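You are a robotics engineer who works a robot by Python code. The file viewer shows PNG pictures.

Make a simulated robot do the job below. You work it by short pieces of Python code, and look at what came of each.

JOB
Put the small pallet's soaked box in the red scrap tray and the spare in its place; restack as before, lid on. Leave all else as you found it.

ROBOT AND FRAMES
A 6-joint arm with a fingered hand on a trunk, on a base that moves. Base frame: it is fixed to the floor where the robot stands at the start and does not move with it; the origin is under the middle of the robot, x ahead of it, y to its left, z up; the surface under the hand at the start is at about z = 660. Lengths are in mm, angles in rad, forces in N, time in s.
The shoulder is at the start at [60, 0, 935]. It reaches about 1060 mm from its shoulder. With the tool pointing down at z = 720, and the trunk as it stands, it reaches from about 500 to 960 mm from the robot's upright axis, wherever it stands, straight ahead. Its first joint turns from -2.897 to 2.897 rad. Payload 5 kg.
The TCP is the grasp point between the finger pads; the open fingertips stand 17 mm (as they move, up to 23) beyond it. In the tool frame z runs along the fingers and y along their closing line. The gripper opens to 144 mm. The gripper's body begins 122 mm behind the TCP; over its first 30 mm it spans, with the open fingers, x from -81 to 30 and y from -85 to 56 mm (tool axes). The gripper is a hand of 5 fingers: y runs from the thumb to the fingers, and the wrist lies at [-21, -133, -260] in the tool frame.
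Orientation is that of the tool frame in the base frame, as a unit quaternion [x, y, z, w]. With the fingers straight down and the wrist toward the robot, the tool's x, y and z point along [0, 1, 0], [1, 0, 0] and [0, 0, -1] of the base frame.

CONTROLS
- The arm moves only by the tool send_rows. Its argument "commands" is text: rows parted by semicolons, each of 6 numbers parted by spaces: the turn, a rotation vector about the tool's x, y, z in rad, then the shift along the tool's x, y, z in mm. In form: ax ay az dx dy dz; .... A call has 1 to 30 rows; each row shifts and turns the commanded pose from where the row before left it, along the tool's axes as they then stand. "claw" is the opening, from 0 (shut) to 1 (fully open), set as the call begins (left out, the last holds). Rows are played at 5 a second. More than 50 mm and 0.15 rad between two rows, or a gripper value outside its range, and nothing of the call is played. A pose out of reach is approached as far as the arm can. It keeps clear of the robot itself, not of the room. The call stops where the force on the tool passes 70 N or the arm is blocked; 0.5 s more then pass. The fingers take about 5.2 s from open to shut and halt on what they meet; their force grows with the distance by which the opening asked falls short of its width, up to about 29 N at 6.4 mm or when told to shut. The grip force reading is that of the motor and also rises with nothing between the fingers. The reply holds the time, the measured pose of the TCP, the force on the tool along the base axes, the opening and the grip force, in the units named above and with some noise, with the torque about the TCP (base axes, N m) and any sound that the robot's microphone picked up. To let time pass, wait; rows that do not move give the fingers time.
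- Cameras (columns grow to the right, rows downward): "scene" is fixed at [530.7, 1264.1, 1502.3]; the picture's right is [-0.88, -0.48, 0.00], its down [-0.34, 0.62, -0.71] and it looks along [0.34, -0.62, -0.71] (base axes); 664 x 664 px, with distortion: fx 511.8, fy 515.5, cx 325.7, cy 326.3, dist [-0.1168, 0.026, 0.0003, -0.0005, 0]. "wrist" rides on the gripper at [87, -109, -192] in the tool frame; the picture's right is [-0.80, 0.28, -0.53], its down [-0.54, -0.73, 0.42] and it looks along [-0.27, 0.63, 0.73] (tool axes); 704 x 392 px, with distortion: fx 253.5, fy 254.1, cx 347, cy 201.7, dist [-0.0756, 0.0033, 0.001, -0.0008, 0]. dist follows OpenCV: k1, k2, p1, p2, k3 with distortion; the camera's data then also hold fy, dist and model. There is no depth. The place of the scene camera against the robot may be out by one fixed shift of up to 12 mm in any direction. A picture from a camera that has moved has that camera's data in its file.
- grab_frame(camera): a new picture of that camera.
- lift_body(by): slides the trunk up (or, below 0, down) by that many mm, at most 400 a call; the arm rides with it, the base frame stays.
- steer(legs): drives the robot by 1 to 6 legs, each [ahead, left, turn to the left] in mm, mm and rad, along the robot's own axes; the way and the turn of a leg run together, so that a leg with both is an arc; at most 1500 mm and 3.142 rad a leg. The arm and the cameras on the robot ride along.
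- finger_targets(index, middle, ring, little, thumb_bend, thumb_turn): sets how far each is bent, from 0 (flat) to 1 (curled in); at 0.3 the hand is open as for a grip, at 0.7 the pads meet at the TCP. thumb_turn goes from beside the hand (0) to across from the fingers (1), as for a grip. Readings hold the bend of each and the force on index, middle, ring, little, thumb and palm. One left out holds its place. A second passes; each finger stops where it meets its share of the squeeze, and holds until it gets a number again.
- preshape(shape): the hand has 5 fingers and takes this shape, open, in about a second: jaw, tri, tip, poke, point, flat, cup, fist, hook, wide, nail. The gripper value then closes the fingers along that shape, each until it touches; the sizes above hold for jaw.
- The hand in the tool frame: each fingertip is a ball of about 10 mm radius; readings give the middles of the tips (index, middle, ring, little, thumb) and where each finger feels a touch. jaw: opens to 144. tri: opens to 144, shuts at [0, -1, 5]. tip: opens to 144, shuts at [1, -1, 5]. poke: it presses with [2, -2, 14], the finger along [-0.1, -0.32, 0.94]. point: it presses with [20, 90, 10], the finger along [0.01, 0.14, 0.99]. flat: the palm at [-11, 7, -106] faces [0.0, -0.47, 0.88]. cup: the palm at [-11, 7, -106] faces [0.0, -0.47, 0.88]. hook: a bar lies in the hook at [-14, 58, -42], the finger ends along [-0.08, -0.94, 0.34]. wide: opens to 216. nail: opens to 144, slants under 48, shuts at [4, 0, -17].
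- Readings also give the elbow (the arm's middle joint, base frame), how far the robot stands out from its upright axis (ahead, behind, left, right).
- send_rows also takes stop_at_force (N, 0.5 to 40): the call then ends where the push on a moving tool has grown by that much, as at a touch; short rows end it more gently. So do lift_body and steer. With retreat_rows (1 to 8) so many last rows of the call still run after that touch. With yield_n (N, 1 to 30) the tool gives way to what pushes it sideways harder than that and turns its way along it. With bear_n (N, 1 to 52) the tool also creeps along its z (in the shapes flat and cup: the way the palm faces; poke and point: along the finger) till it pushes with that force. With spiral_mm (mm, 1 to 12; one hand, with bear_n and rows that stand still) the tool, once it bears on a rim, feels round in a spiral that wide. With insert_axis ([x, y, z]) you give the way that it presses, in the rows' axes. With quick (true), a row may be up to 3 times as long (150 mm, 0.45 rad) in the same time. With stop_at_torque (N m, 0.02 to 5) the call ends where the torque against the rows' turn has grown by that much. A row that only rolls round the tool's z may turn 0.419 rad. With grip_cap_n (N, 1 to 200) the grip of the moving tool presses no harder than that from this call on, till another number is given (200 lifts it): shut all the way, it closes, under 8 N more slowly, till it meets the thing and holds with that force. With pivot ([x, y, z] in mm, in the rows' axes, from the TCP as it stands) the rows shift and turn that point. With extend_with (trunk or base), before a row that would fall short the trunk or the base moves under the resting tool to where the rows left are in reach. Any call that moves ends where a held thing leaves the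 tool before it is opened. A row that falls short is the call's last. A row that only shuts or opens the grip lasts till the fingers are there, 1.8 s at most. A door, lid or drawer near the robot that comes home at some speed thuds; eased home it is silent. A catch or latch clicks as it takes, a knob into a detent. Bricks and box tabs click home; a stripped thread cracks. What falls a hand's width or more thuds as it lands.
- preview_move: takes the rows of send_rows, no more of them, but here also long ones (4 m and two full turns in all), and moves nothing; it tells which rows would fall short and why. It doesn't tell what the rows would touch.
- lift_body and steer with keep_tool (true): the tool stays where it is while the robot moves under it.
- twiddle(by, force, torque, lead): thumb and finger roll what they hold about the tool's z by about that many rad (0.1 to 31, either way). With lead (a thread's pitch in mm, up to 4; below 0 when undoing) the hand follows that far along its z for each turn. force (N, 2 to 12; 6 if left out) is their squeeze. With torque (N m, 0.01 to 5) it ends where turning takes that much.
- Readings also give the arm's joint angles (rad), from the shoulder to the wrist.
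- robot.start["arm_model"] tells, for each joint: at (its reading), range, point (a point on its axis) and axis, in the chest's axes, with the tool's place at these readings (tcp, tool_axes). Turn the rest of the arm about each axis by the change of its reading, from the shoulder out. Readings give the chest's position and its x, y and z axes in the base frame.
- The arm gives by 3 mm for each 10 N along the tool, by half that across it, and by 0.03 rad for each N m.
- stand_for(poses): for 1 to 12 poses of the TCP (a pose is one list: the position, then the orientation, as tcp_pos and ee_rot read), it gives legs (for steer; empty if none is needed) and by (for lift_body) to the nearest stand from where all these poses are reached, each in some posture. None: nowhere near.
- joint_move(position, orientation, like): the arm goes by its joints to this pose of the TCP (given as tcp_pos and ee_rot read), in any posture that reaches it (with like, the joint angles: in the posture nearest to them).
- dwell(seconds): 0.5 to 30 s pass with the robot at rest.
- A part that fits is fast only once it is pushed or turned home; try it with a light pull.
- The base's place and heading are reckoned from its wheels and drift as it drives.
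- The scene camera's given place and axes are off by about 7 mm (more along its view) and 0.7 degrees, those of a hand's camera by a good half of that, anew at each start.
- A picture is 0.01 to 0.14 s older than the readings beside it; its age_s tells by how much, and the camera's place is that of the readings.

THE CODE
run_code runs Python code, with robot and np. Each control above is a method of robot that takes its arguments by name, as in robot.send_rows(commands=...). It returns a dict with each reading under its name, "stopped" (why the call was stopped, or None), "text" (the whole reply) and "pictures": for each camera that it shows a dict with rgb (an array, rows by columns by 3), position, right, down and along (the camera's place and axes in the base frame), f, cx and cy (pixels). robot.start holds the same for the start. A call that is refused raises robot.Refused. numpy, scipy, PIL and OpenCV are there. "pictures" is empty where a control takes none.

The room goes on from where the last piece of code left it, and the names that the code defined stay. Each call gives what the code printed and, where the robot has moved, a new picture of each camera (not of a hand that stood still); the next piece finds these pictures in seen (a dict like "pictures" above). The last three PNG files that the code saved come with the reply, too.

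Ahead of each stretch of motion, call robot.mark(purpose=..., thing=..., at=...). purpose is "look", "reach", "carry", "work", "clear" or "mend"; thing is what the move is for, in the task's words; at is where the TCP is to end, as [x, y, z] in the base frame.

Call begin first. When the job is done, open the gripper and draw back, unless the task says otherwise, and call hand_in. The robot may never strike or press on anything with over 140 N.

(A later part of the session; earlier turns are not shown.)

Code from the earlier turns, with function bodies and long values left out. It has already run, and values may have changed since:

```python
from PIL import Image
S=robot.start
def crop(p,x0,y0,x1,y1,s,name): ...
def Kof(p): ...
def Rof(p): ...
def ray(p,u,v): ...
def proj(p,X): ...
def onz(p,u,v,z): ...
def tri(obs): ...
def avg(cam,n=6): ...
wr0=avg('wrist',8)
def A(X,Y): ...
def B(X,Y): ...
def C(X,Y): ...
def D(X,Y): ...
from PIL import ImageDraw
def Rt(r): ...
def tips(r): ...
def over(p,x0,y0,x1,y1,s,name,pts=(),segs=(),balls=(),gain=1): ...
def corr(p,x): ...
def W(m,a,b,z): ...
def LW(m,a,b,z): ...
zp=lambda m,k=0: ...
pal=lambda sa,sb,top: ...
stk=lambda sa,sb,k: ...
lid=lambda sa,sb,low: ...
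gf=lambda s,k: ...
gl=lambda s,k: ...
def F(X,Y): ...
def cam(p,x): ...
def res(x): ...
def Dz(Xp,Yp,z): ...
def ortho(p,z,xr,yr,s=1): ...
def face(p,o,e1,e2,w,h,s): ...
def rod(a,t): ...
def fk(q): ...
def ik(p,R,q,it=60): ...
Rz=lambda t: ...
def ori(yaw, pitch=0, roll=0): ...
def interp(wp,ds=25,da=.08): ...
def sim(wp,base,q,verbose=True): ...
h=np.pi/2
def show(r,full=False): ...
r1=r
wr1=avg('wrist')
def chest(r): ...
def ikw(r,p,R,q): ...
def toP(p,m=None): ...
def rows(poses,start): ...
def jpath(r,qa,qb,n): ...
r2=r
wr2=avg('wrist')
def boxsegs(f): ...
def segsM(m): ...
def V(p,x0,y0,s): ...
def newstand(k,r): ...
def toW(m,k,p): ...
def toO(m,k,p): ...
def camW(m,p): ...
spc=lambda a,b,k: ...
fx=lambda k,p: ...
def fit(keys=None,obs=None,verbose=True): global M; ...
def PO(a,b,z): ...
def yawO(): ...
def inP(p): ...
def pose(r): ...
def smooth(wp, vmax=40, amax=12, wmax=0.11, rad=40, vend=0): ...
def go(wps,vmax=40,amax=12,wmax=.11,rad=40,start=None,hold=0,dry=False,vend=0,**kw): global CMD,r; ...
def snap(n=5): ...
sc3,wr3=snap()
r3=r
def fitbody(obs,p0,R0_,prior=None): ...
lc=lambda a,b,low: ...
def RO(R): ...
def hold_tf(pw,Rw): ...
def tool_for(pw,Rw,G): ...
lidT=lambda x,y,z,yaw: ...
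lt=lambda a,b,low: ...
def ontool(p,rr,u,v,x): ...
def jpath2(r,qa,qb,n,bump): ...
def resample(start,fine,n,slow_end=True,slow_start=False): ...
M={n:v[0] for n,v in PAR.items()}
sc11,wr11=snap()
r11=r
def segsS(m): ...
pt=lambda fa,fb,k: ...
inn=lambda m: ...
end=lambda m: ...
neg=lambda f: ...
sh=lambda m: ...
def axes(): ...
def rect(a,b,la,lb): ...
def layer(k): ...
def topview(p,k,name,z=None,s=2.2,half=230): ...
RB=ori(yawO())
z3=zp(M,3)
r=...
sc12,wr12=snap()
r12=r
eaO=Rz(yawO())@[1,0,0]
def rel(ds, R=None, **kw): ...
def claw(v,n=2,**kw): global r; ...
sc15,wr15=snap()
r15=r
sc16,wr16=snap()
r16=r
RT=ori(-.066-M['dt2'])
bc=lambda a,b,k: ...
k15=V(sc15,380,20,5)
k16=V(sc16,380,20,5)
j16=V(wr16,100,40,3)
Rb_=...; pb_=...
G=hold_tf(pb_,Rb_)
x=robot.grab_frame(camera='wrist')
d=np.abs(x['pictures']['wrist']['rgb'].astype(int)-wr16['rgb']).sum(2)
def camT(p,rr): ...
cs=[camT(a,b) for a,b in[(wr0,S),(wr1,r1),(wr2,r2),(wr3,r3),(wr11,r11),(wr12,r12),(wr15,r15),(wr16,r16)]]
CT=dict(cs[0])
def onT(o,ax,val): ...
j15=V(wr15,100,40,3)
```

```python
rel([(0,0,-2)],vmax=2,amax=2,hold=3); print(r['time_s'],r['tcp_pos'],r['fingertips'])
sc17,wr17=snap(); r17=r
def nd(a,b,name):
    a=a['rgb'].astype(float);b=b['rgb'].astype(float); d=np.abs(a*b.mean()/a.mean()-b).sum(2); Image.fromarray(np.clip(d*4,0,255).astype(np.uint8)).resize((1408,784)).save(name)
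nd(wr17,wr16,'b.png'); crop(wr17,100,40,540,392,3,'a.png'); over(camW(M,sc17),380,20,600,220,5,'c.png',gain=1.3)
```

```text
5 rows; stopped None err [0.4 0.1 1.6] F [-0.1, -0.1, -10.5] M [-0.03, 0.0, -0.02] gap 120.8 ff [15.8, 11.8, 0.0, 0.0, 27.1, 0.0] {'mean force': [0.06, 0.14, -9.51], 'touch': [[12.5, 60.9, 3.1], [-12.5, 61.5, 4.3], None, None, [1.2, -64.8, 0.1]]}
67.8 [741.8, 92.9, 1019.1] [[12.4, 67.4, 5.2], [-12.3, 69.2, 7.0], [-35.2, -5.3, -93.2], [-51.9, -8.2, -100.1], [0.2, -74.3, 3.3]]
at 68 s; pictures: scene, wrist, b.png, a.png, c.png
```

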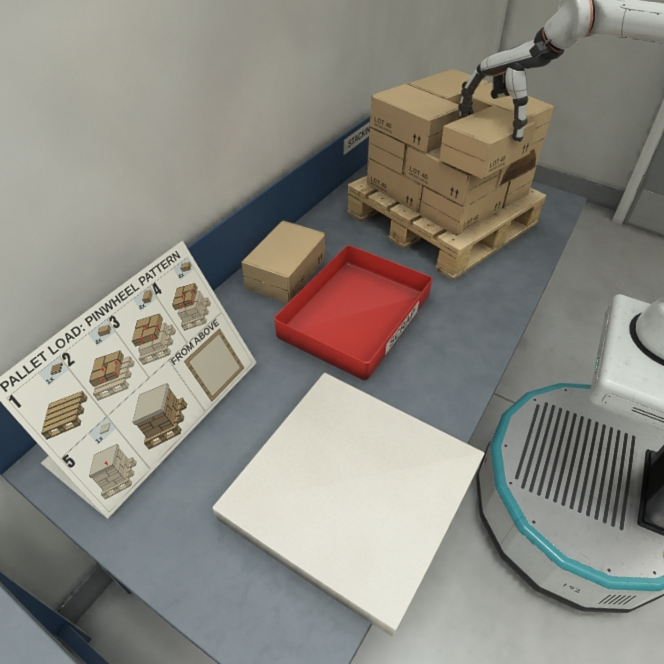

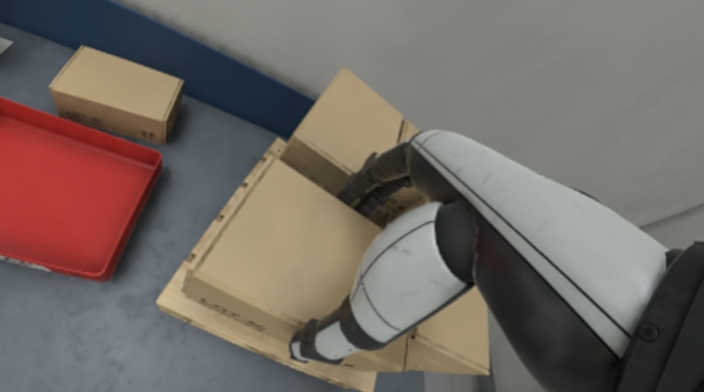

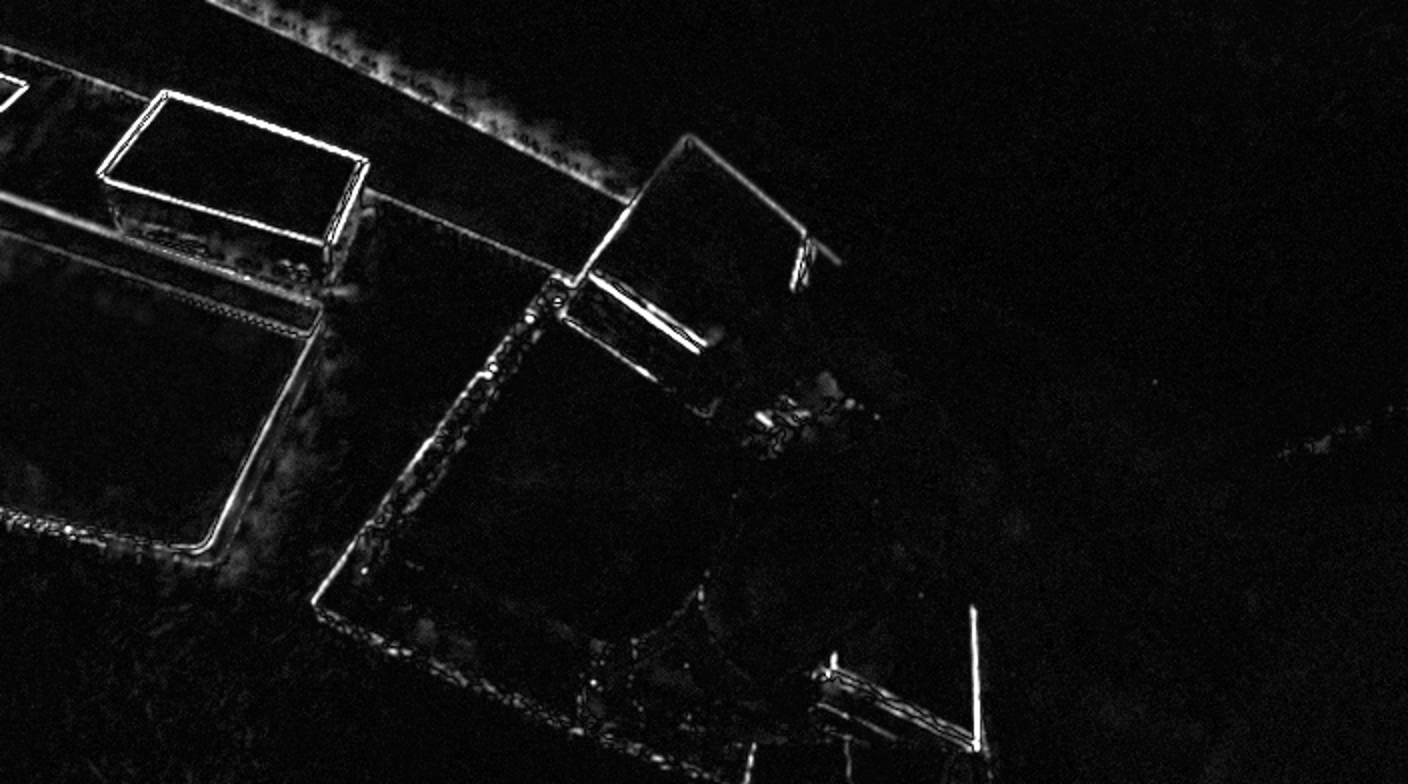

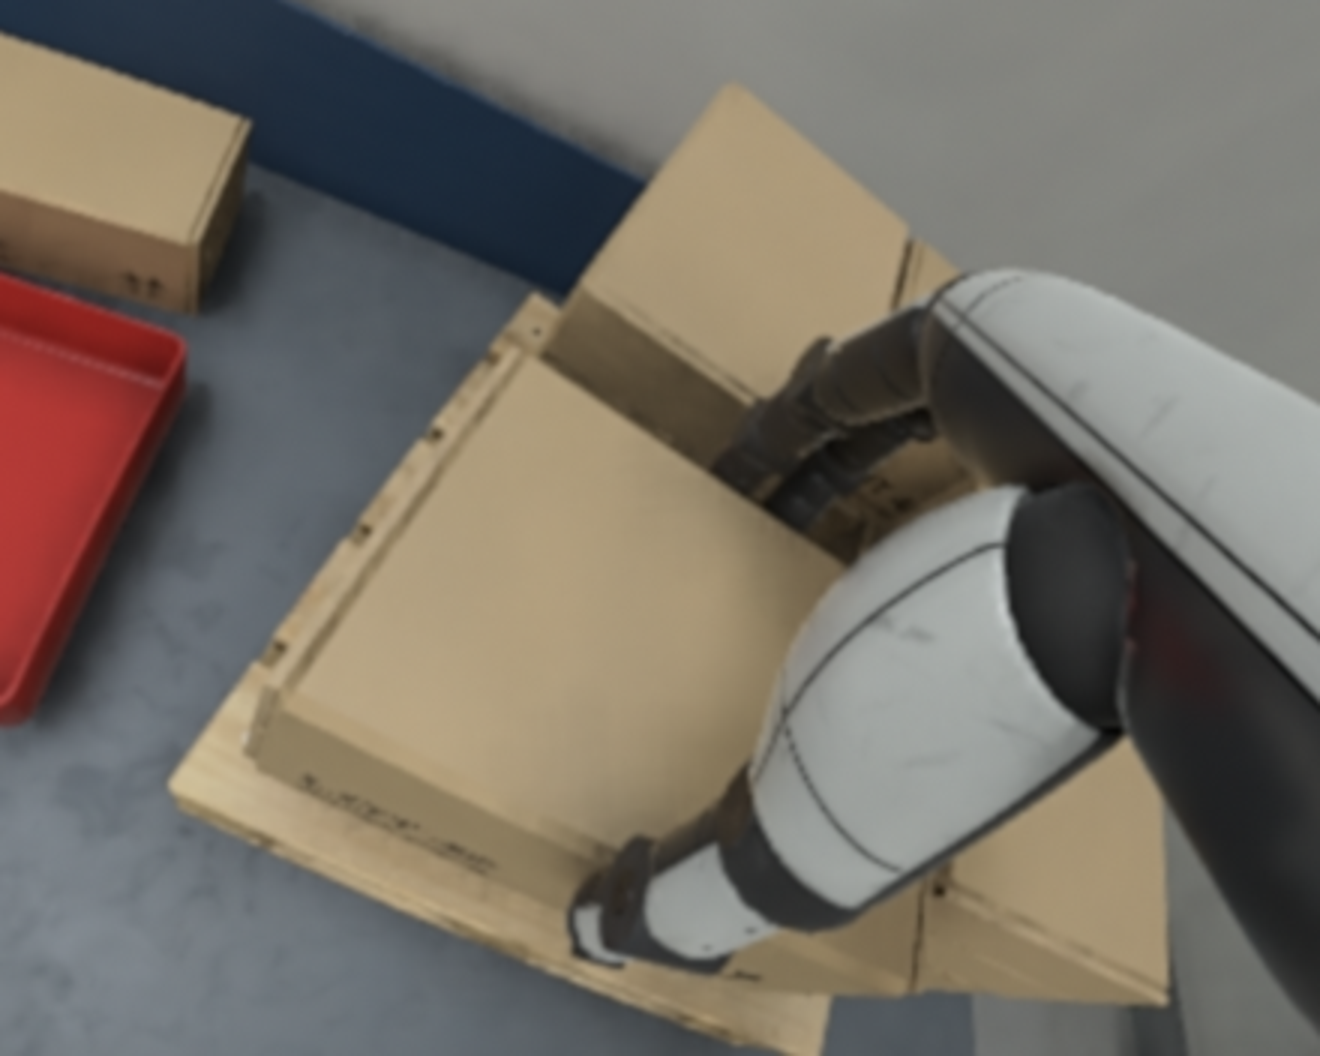

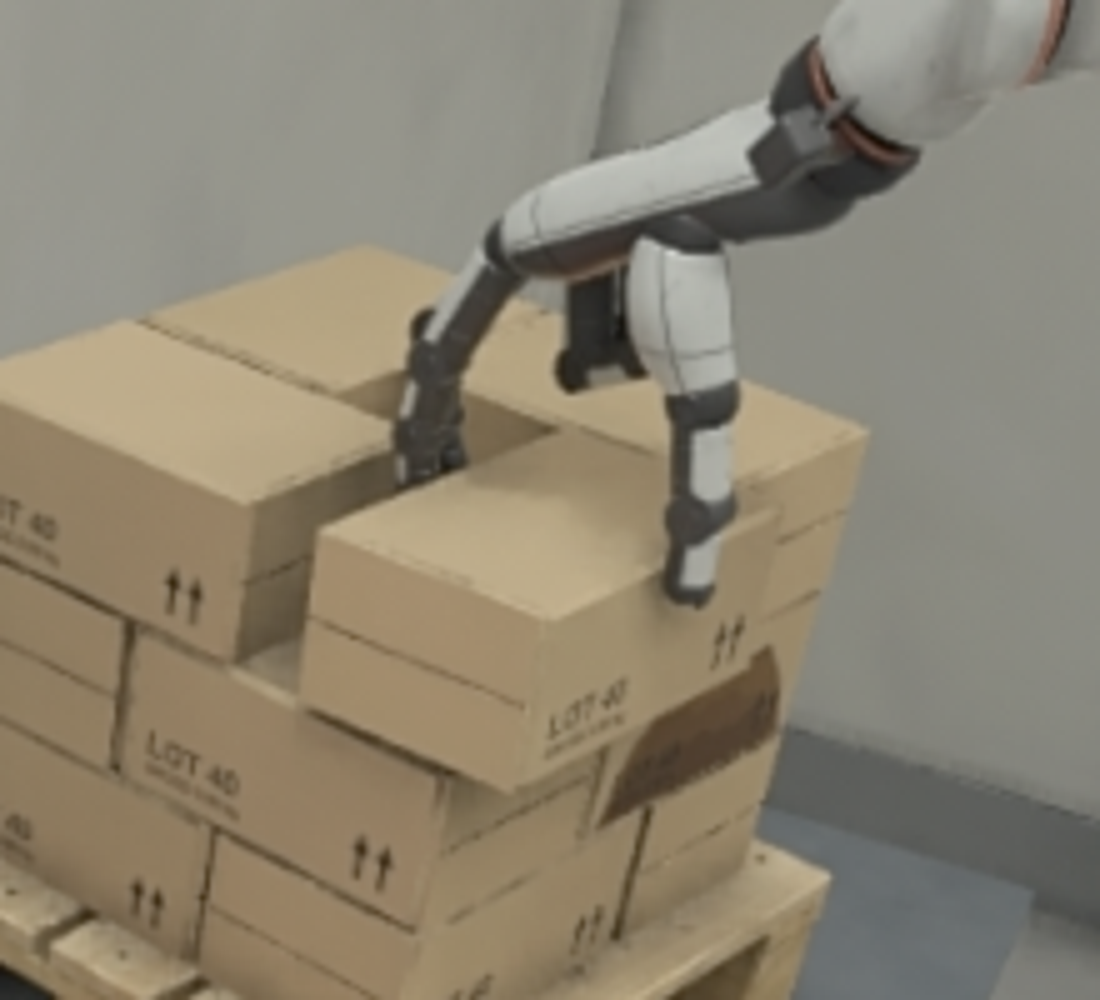

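```python
robot.mark(purpose='mend',thing='top front box',at=[741,92,1001])
for dz in (-7,-4,-4,-4):
    rel([(0,0,dz)],vmax=2,amax=2,hold=3); print('   z',r['tcp_pos'][2],r['fingertips'],r['bend'])
    if r['mean force'][2]>16: break
sc18,wr18=snap(); r18=r
crop(wr18,100,40,540,392,3,'a.png'); over(camW(M,sc18),380,20,600,220,5,'c.png',gain=1.3)
```

```text
8 rows; stopped None err [-1.  -1.1  5.4] F [-1.3, 2.8, -1.9] M [-0.12, -0.27, 0.02] gap 120.3 ff [14.8, 11.2, 0.0, 0.0, 28.1, 0.1] {'mean force': [-1.65, 2.47, -2.36], 'touch': [[13.4, 60.6, 5.5], [-11.6, 61.2, 5.0], None, None, [2.1, -66.1, -0.2]]}
   z 1015.9 [[12.4, 67.4, 5.2], [-12.2, 68.5, 5.1], [-35.2, -5.3, -93.2], [-51.9, -8.2, -100.1], [1.9, -73.4, 4.1]] [0.38, 0.38, 1.0, 1.0, 0.35, 0.98]
6 rows; stopped None err [-0.2  0.1  6.7] F [-0.5, 1.8, 2.3] M [-0.17, -0.5, -0.04] gap 120.9 ff [14.5, 11.7, 0.0, 0.0, 29.4, 0.0] {'mean force': [-2.56, 2.07, 3.14], 'touch': [[11.9, 60.5, 4.8], [-12.3, 60.8, 4.6], None, None, [0.9, -65.8, -2.6]]}
   z 1013.2 [[11.8, 67.2, 4.7], [-12.4, 67.8, 6.6], [-35.2, -5.3, -93.2], [-51.9, -8.2, -100.1], [1.0, -74.7, 4.5]] [0.38, 0.38, 1.0, 1.0, 0.35, 0.98]
6 rows; stopped None err [ 0.1 -1.6  9.6] F [-3.1, 0.9, 5.4] M [-0.26, -0.68, 0.02] gap 120.8 ff [14.5, 11.9, 0.1, 0.0, 29.6, 0.1] {'mean force': [-3.09, 1.51, 6.56], 'touch': [[11.9, 60.1, 5.0], [-12.5, 60.0, 4.4], None, None, [-0.4, -66.2, -2.2]]}
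   z 1012.1 [[11.8, 67.2, 4.7], [-12.4, 67.8, 6.6], [-35.2, -5.3, -93.2], [-51.9, -8.2, -100.1], [0.9, -74.9, 3.1]] [0.38, 0.38, 1.0, 1.0, 0.35, 0.98]
6 rows; stopped None err [ 0.7 -1.1 13. ] F [-0.7, 0.2, 9.8] M [-0.25, -0.65, 0.04] gap 120.9 ff [15.2, 12.8, 0.0, 0.0, 28.4, 0.1] {'mean force': [-0.51, 0.59, 10.36], 'touch': [[11.7, 60.8, 4.8], [-12.3, 60.8, 4.4], None, None, [-0.1, -66.6, -2.3]]}
   z 1011.5 [[11.8, 67.2, 4.7], [-12.4, 67.8, 6.6], [-35.2, -5.3, -93.2], [-51.9, -8.2, -100.1], [0.9, -74.9, 3.1]] [0.38, 0.38, 1.0, 1.0, 0.35, 0.98]
at 74 s; pictures: scene, wrist, a.png, c.png
```

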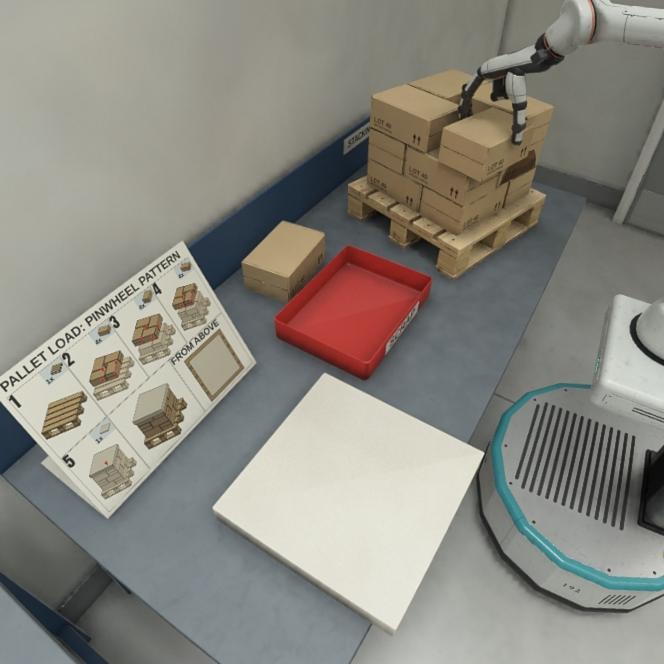

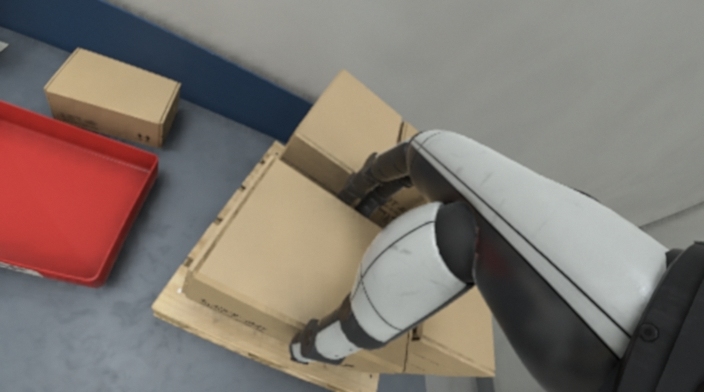

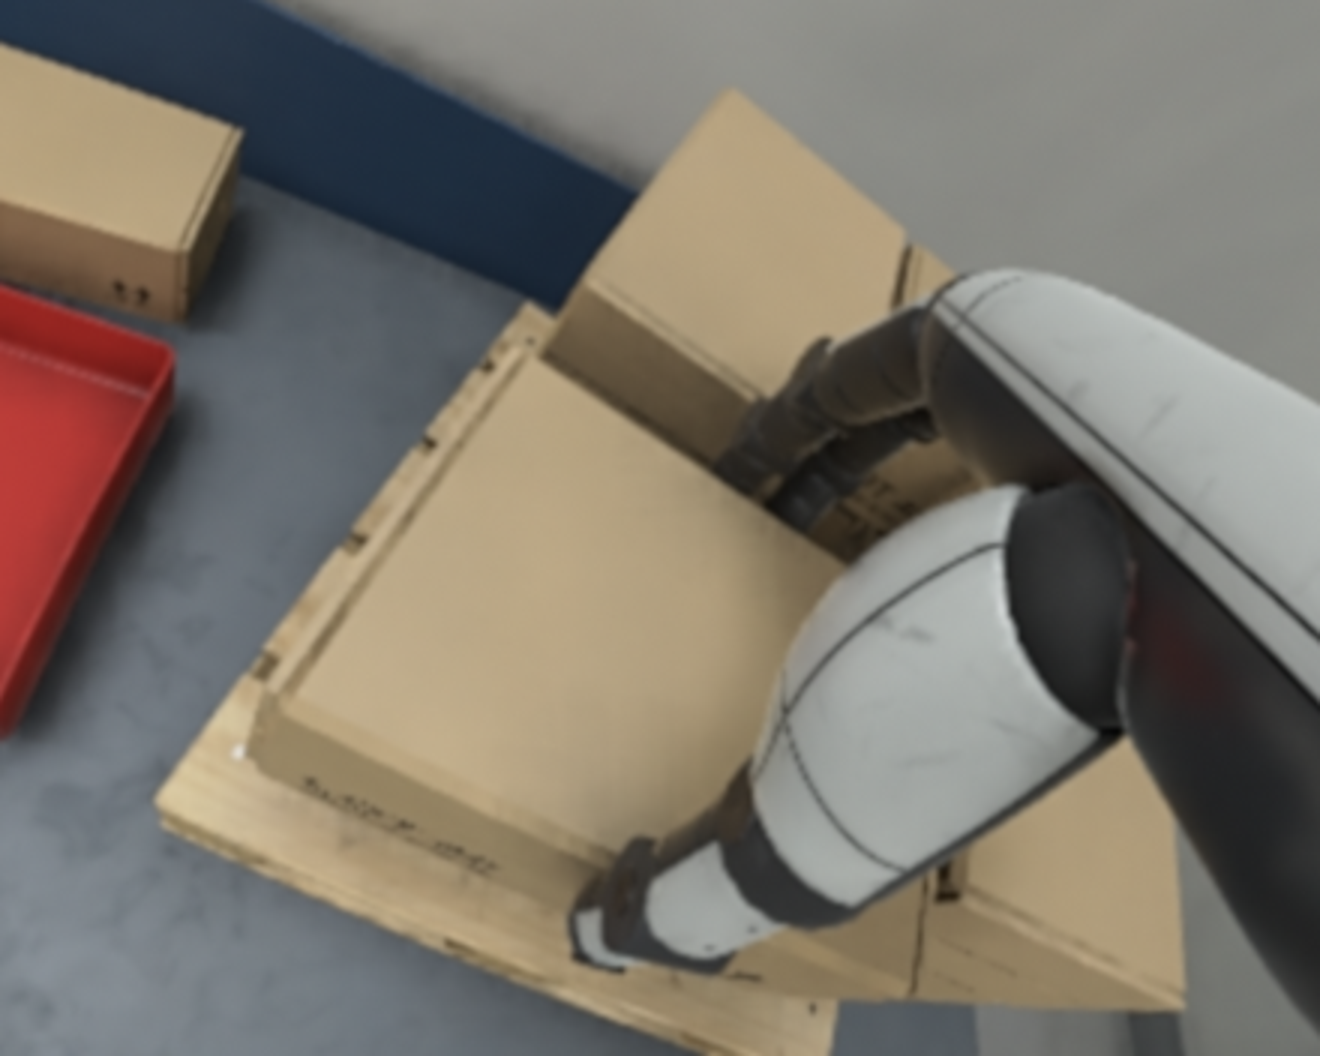

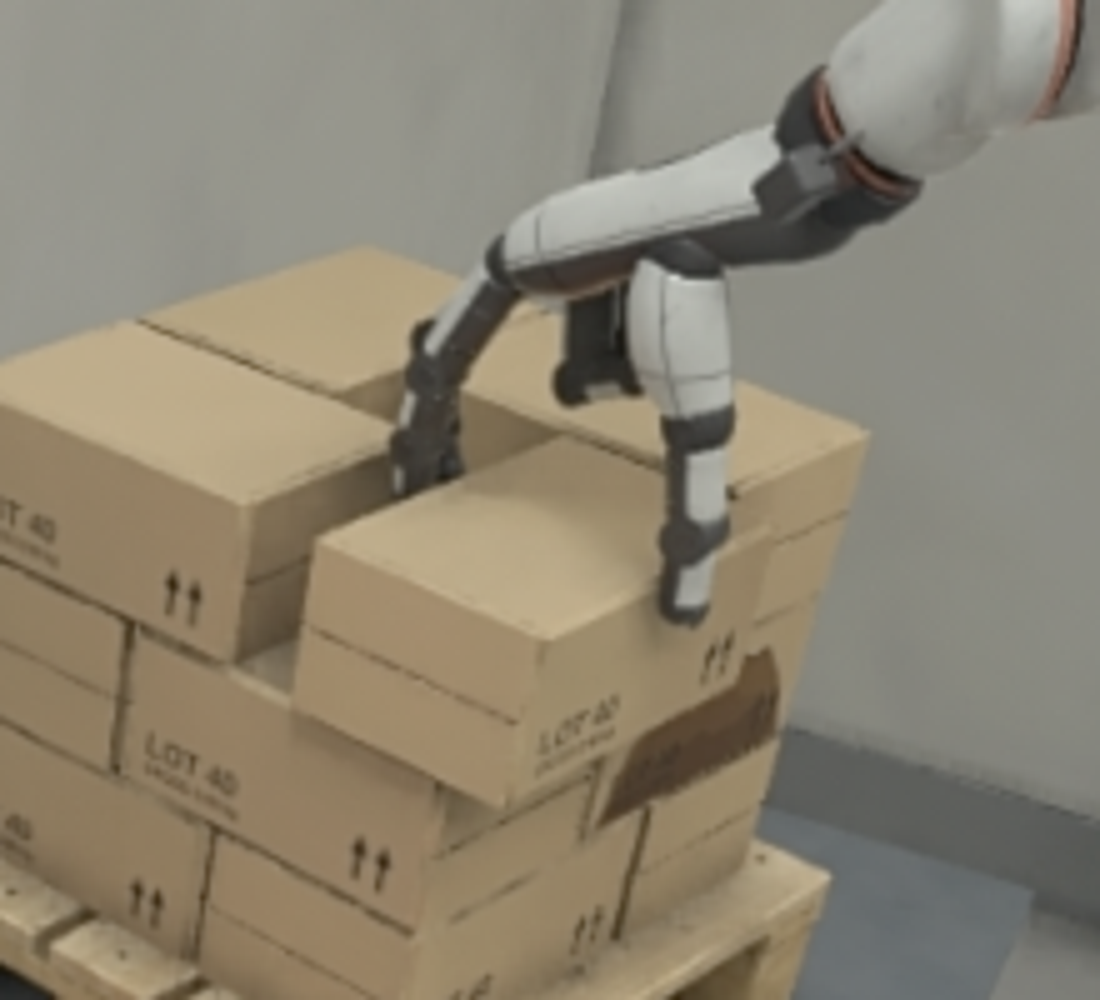

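```python
rel([(-3,0,11)],vmax=4,amax=3)
claw(.95,1)
p,R=pose(r); CMD=(p,R)
go([(np.r_[(p+1*eaO)[:2],z3-14.5],RB)],vmax=4,amax=3,stop_at_force=4)
claw(0,3); print(r['fingertips'],r['bend'])
sc19,wr19=snap(); r19=r; CMD=pose(r)
rel([(0,0,7)],vmax=2,amax=1,hold=2); print(r['tcp_pos'],r['fingertips'])
sc20,wr20=snap(); r20=r
crop(wr19,100,40,540,392,3,'a.png'); crop(wr20,100,40,540,392,3,'b.png'); nd(wr19,wr20,'c.png')
```

```text
4 rows; stopped None err [-0.1 -1.8  5.3] F [2.8, -0.8, -3.2] M [-0.27, -0.62, 0.06] gap 121.7 ff [16.8, 13.7, 0.0, 0.0, 27.5, 0.0] {'touch': [[12.2, 60.6, 5.2], [-12.2, 60.4, 6.0], None, None, [1.2, -65.4, -2.4]]}
claw 0.95 tcp [-133.    68.9 1013.1] gap 136.0 grip 0.2 ff [0.1, 0.0, 0.0, 0.0, 0.3, 0.0] meanF [-0.37, 0.17, -1.15] M [-0.01, 0.0, 0.01] touch None None
5 rows; stopped None err [-1.2  1.2 -1.5] F [-1.4, 0.1, 2.0] M [0.01, 0.07, -0.03] gap 134.9 ff [0.5, 0.0, 0.0, 0.1, 2.5, 0.0] {'touch': [[12.5, 62.8, -16.8], None, None, None, [1.4, -65.8, -17.1]]}
claw 0 tcp [-133.7   69.4  997.4] gap 127.4 grip 29.4 ff [16.1, 12.1, 0.0, 0.1, 32.0, 0.0] meanF [-2.44, 1.23, 2.15] M [-0.03, 0.13, -0.05] touch [[13.6, 63.2, -17.4], [-12.3, 62.7, 6.3], None, None, [0.8, -64.6, -17.1]] None
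[[12.1, 71.4, 6.3], [-12.1, 70.5, 5.7], [-35.3, -8.6, -89.9], [-52.1, -8.8, -97.0], [0.5, -73.7, 5.8]] [0.36, 0.36, 1.0, 1.0, 0.34, 0.98]
8 rows; stopped None err [ 0.9  0.3 -5. ] F [-0.8, -0.2, -9.4] M [0.0, 0.02, -0.01] gap 126.9 ff [17.4, 13.9, 0.0, 0.0, 31.8, 0.0] {'mean force': [0.36, 0.02, -9.57], 'touch': [[12.6, 64.1, -17.2], [-12.0, 64.0, 5.9], None, None, [0.5, -63.2, -16.9]]}
[740.1, 93.1, 999.4] [[12.1, 71.4, 6.3], [-12.1, 70.5, 5.7], [-35.1, -6.5, -93.4], [-52.3, -8.0, -99.6], [1.0, -72.6, 5.1]]
at 82 s; pictures: scene, wrist, a.png, b.png, c.png
```

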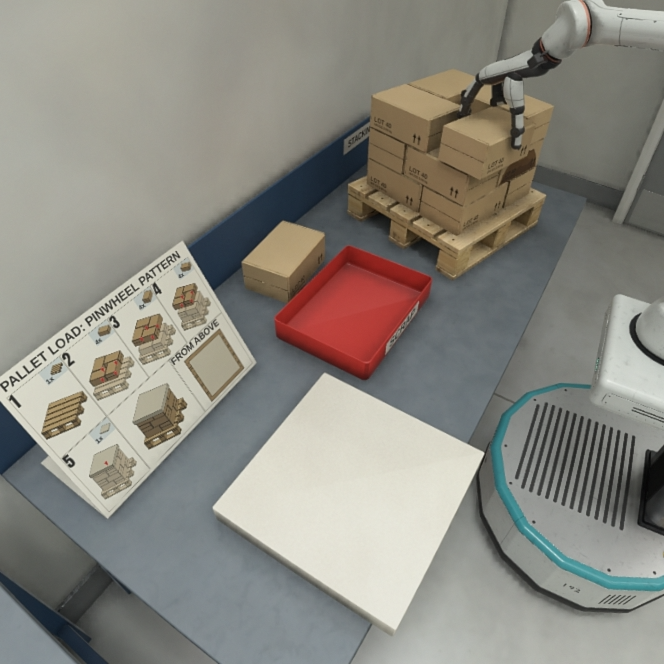

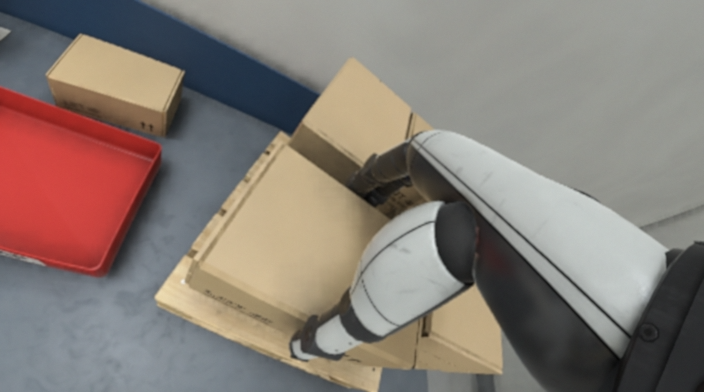

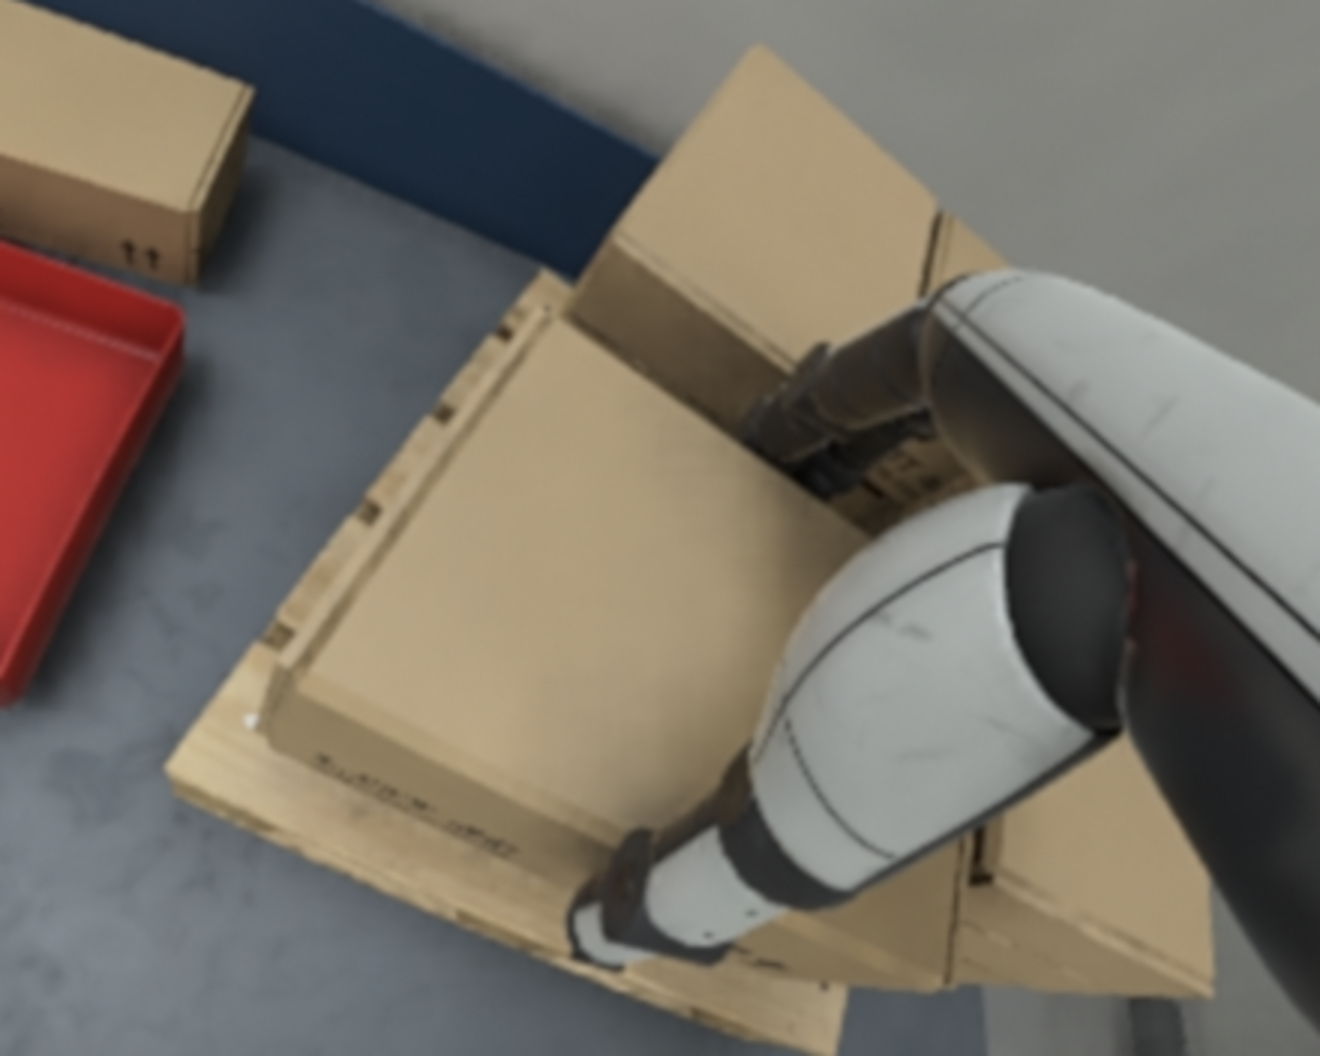

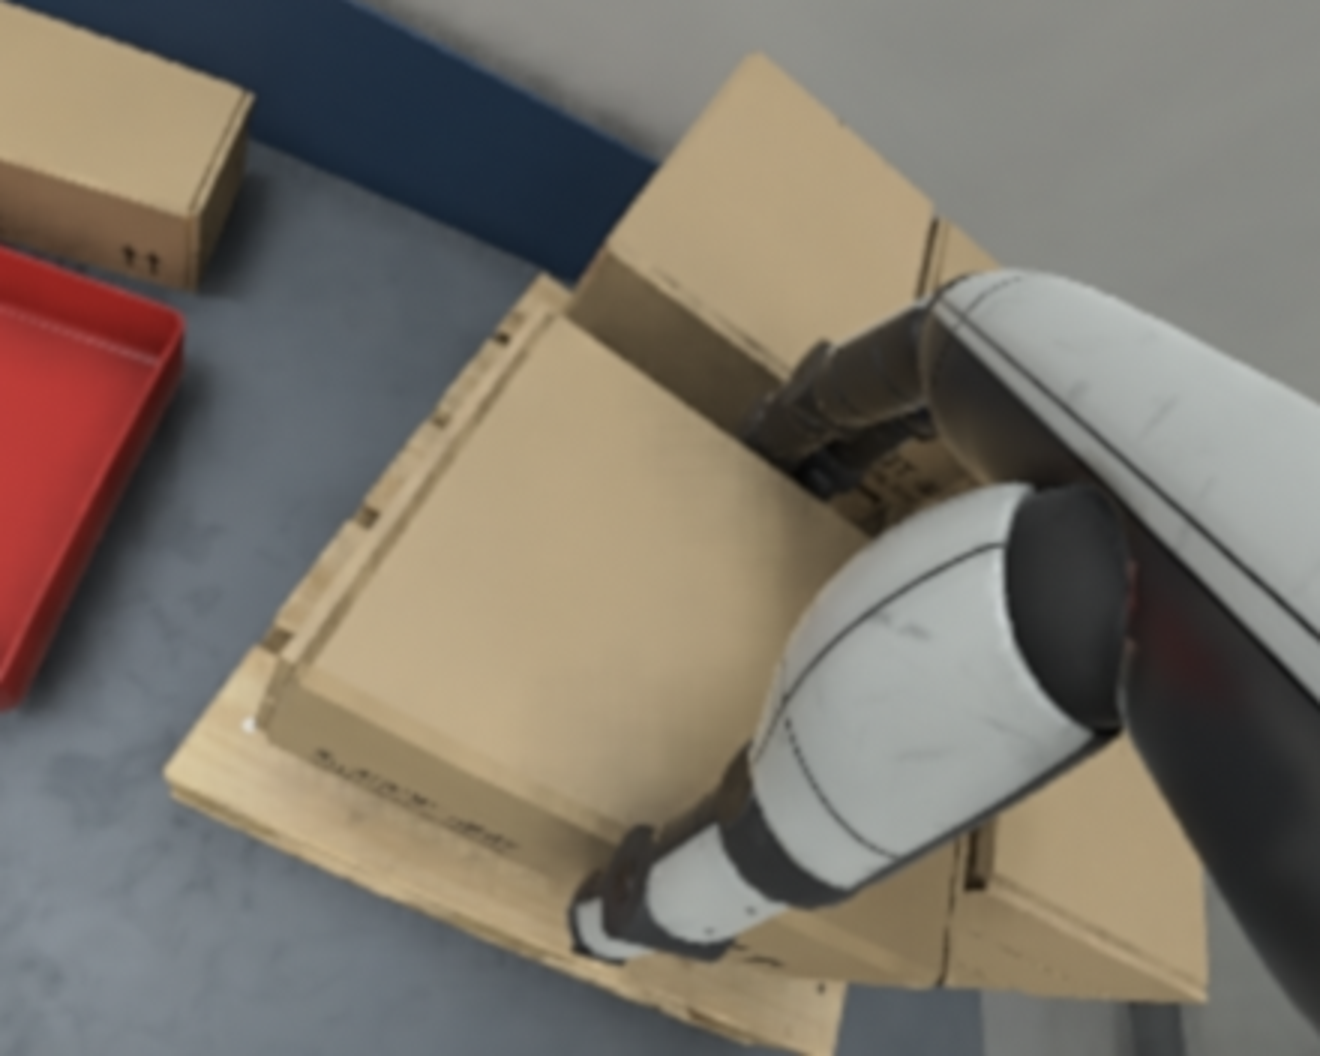

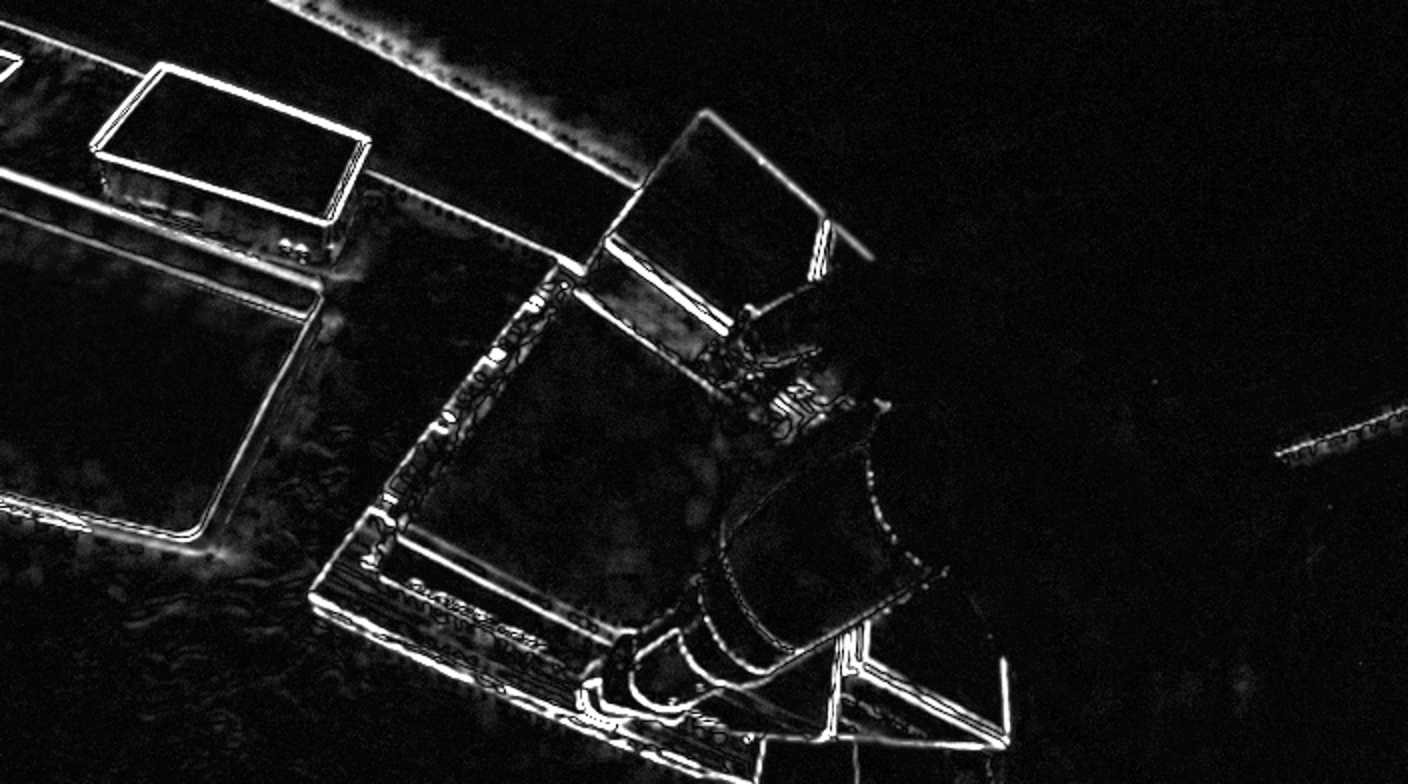

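```python
robot.mark(purpose='carry',thing='top front box',at=[628,565,728])
rel([(-3,3,16)],vmax=4,amax=2)
assert r['touch'][0][2]<-14 and r['touch'][4][2]<-14
zg=M['zt']+M['H']-17
go([(PO(-200,170,1025),RB),([632,470,940],RT),([628,565,840],RT),([628,565,zg+12],RT)],vmax=40,amax=7,rad=60)
sc21,wr21=snap(); r21=r
crop(sc21,330,200,600,470,4,'a.png')
```

```text
6 rows; stopped None err [ 0.7 -1.3  0.1] F [-0.6, 0.7, -9.2] M [0.01, -0.03, -0.02] gap 127.7 ff [16.9, 13.7, 0.0, 0.0, 31.3, 0.0] {'touch': [[14.1, 63.7, -16.7], [-12.5, 63.3, 5.5], None, None, [0.9, -63.7, -17.4]]}
22 rows; stopped None err [-2.   1.7  0.9] F [-0.9, -0.1, -10.6] M [-0.01, 0.0, -0.03] gap 126.5 ff [16.3, 12.6, 0.1, 0.0, 29.6, 0.0] {'touch': [[13.0, 63.2, -15.8], [-13.3, 62.5, 6.6], None, None, [1.2, -64.4, -15.5]]}
at 89 s; pictures: scene, wrist, a.png
```

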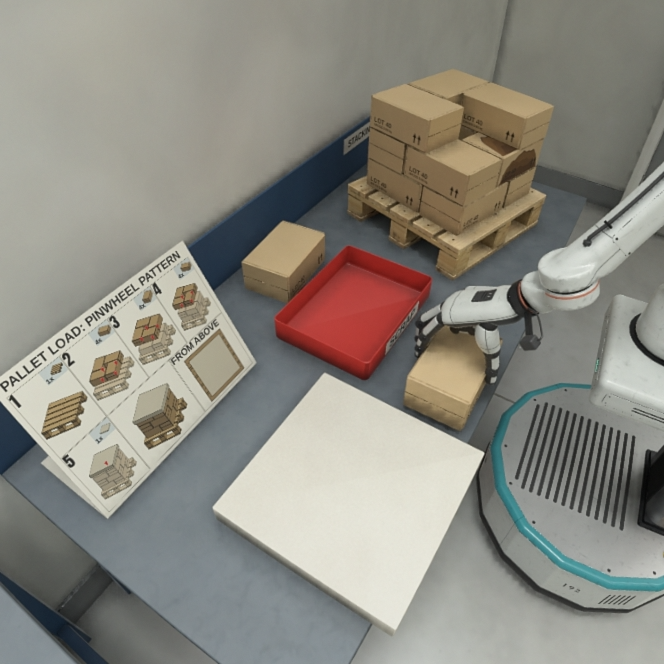

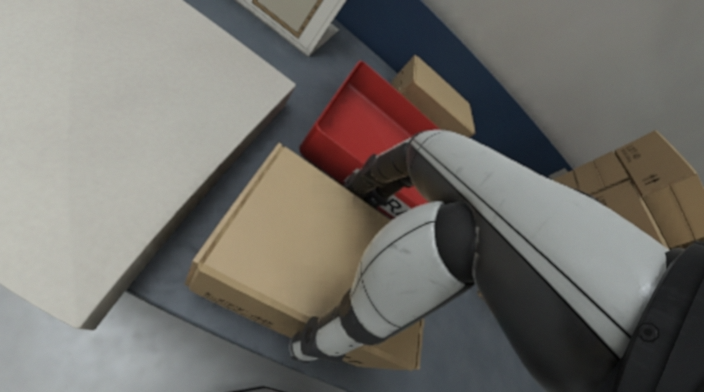

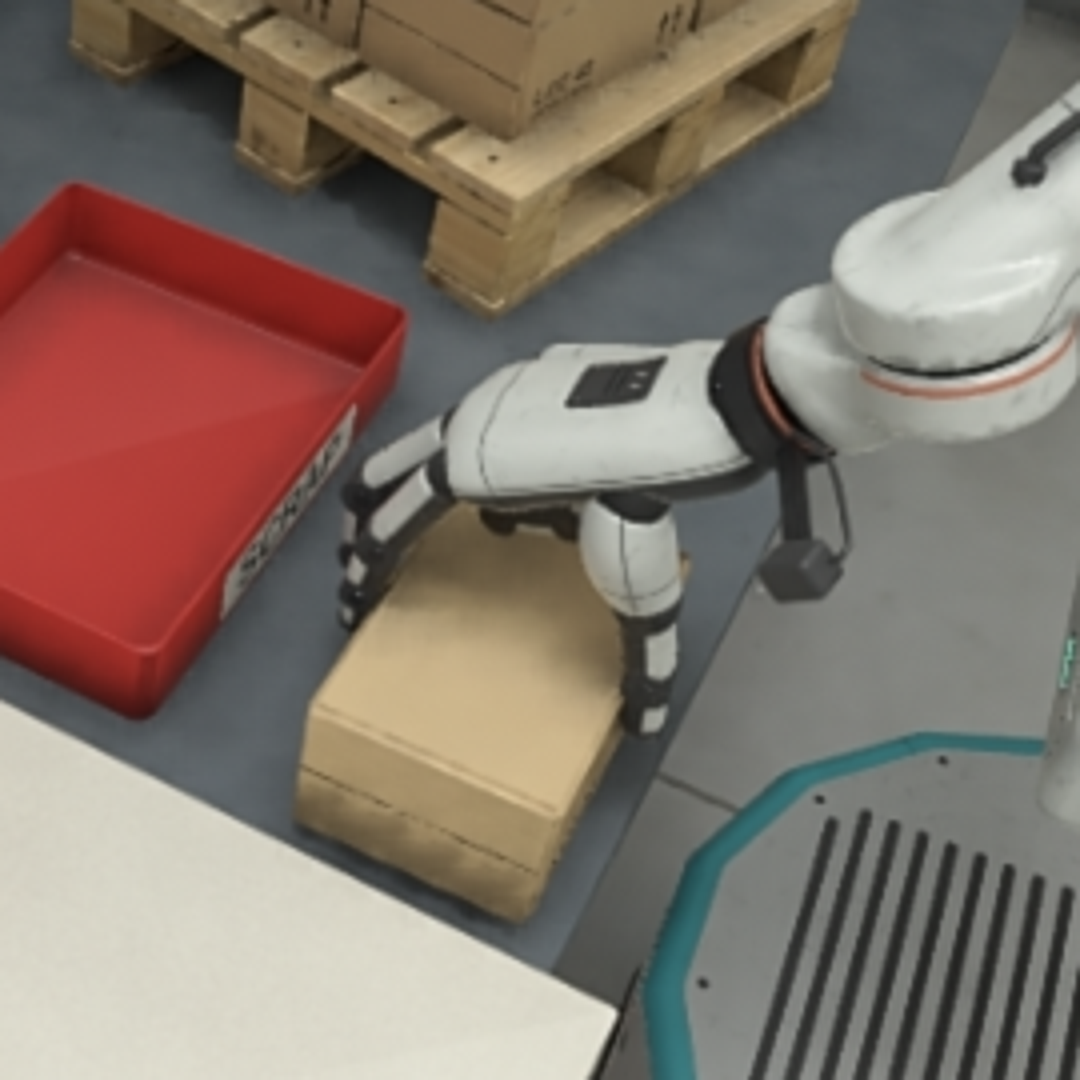

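```python
CMD=pose(r)
rel([(0,0,-22)],vmax=3,amax=2,stop_at_force=9)
assert r['stopped']
robot.mark(purpose='clear',thing='top front box',at=[628,565,800])
claw(1.0,2); rFt=r; print(r['tcp_pos'],r['fingertips'])
scFt,wrFt=snap()
RR=ori(yawO()-h); p,R=pose(r)
robot.mark(purpose='reach',thing='top right box',at=PO(-64,-101,z3-16).tolist())
go([(p+[0,0,25],R),(p+[0,0,70],R),([640,470,950],ori(-.35)),(PO(-130,30,1075),ori(yawO()-1.2)),(PO(-64,-101,1075),RR),(PO(-64,-101,z3+24),RR)],vmax=45,amax=10,wmax=.13,rad=30)
sc22,wr22=snap(); r22=r; show(r)
def toolview(p,z,name,yc=-3,xc=0,s=2.5,half=190):
    c=dict(CT); c['rgb']=p['rgb']
    im=Image.fromarray(face(c,np.array([half,half,z]),np.array([-1.,0,0]),np.array([0,-1.,0]),2*half,2*half,s)); d=ImageDraw.Draw(im)
    q=[((half-b)*s,(half-a)*s) for a,b in rect(yc,xc,127,M['BL'])]
    for i in range(4):
        for j in(-1,1):
            a_=np.array(q[i]);b_=np.array(q[(i+j)%4]); d.line([tuple(a_),tuple(a_+(b_-a_)*.2)],fill=(0,255,255))
    im.save(name)
toolview(wr19,-17,'a.png',yc=-.7); toolview(wr22,r['tcp_pos'][2]-z3,'b.png'); topview(wr22,3,'c.png')
```

```text
9 rows; stopped stopped in row 8: the force on the tool changed by as much as was asked; the commanded pose now lies on the row's line, as far along as the tool got err [0.8 0.2 9.2] F [0.3, 0.5, -8.4] M [-0.03, -0.07, 0.05] gap 125.8 ff [15.1, 13.2, 0.0, 0.0, 29.5, 0.0] {'touch': [[12.9, 62.9, -16.1], [-12.5, 63.4, 6.0], None, None, [-0.4, -64.0, -17.8]], 'stopped in row 8': "the force on the tool changed by as much as was asked; the commanded pose now lies on the row's line, as far along as the tool got"}
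claw 1.0 tcp [-410.7  469.6  728.2] gap 138.5 grip 0.1 ff [4.9, 0.0, 0.0, 0.1, 2.8, 0.0] meanF [0.69, 0.18, 0.06] M [0.03, 0.09, -0.01] touch [[11.9, 61.0, -15.9], None, None, None, [1.9, -65.4, -17.4]] None
[627.3, 566.4, 728.2] [[12.7, 81.7, 4.7], [-11.7, 82.4, 5.1], [-35.4, -10.2, -79.4], [-51.7, -11.8, -88.5], [-0.5, -85.4, 1.3]]
24 rows; stopped None err [ 2.7 -2.  -1.7] F [1.1, -0.3, -0.6] M [0.02, 0.03, 0.0] gap 139.4 ff [0.1, 0.0, 0.0, 0.0, 0.1, 0.0] {}
{'stopped': None, 'time_s': 98.0, 'tcp_pos': [744.7, -93.3, 1036.2], 'ee_rot': [0.984, -0.18, -0.003, -0.001], 'force': [1.1, -0.3, -0.6], 'moment': [0.02, 0.03, 0.0], 'finger_gap': 139.4, 'grip_force': 0.0, 'finger forces': [0.1, 0.0, 0.0, 0.0, 0.1, 0.0], 'joint angles': [0.463, 0.475, 0.0, 1.033, -1.253, 1.901, 0.838], 'robot x, y, heading': [175.5, 312.7, -0.004], 'chest position': [174.0, 311.5, 935.3]}
{"joints allow a turn about the tool's z of": [0.349, -2.618]}
at 98 s; pictures: scene, wrist, a.png, b.png, c.png
```

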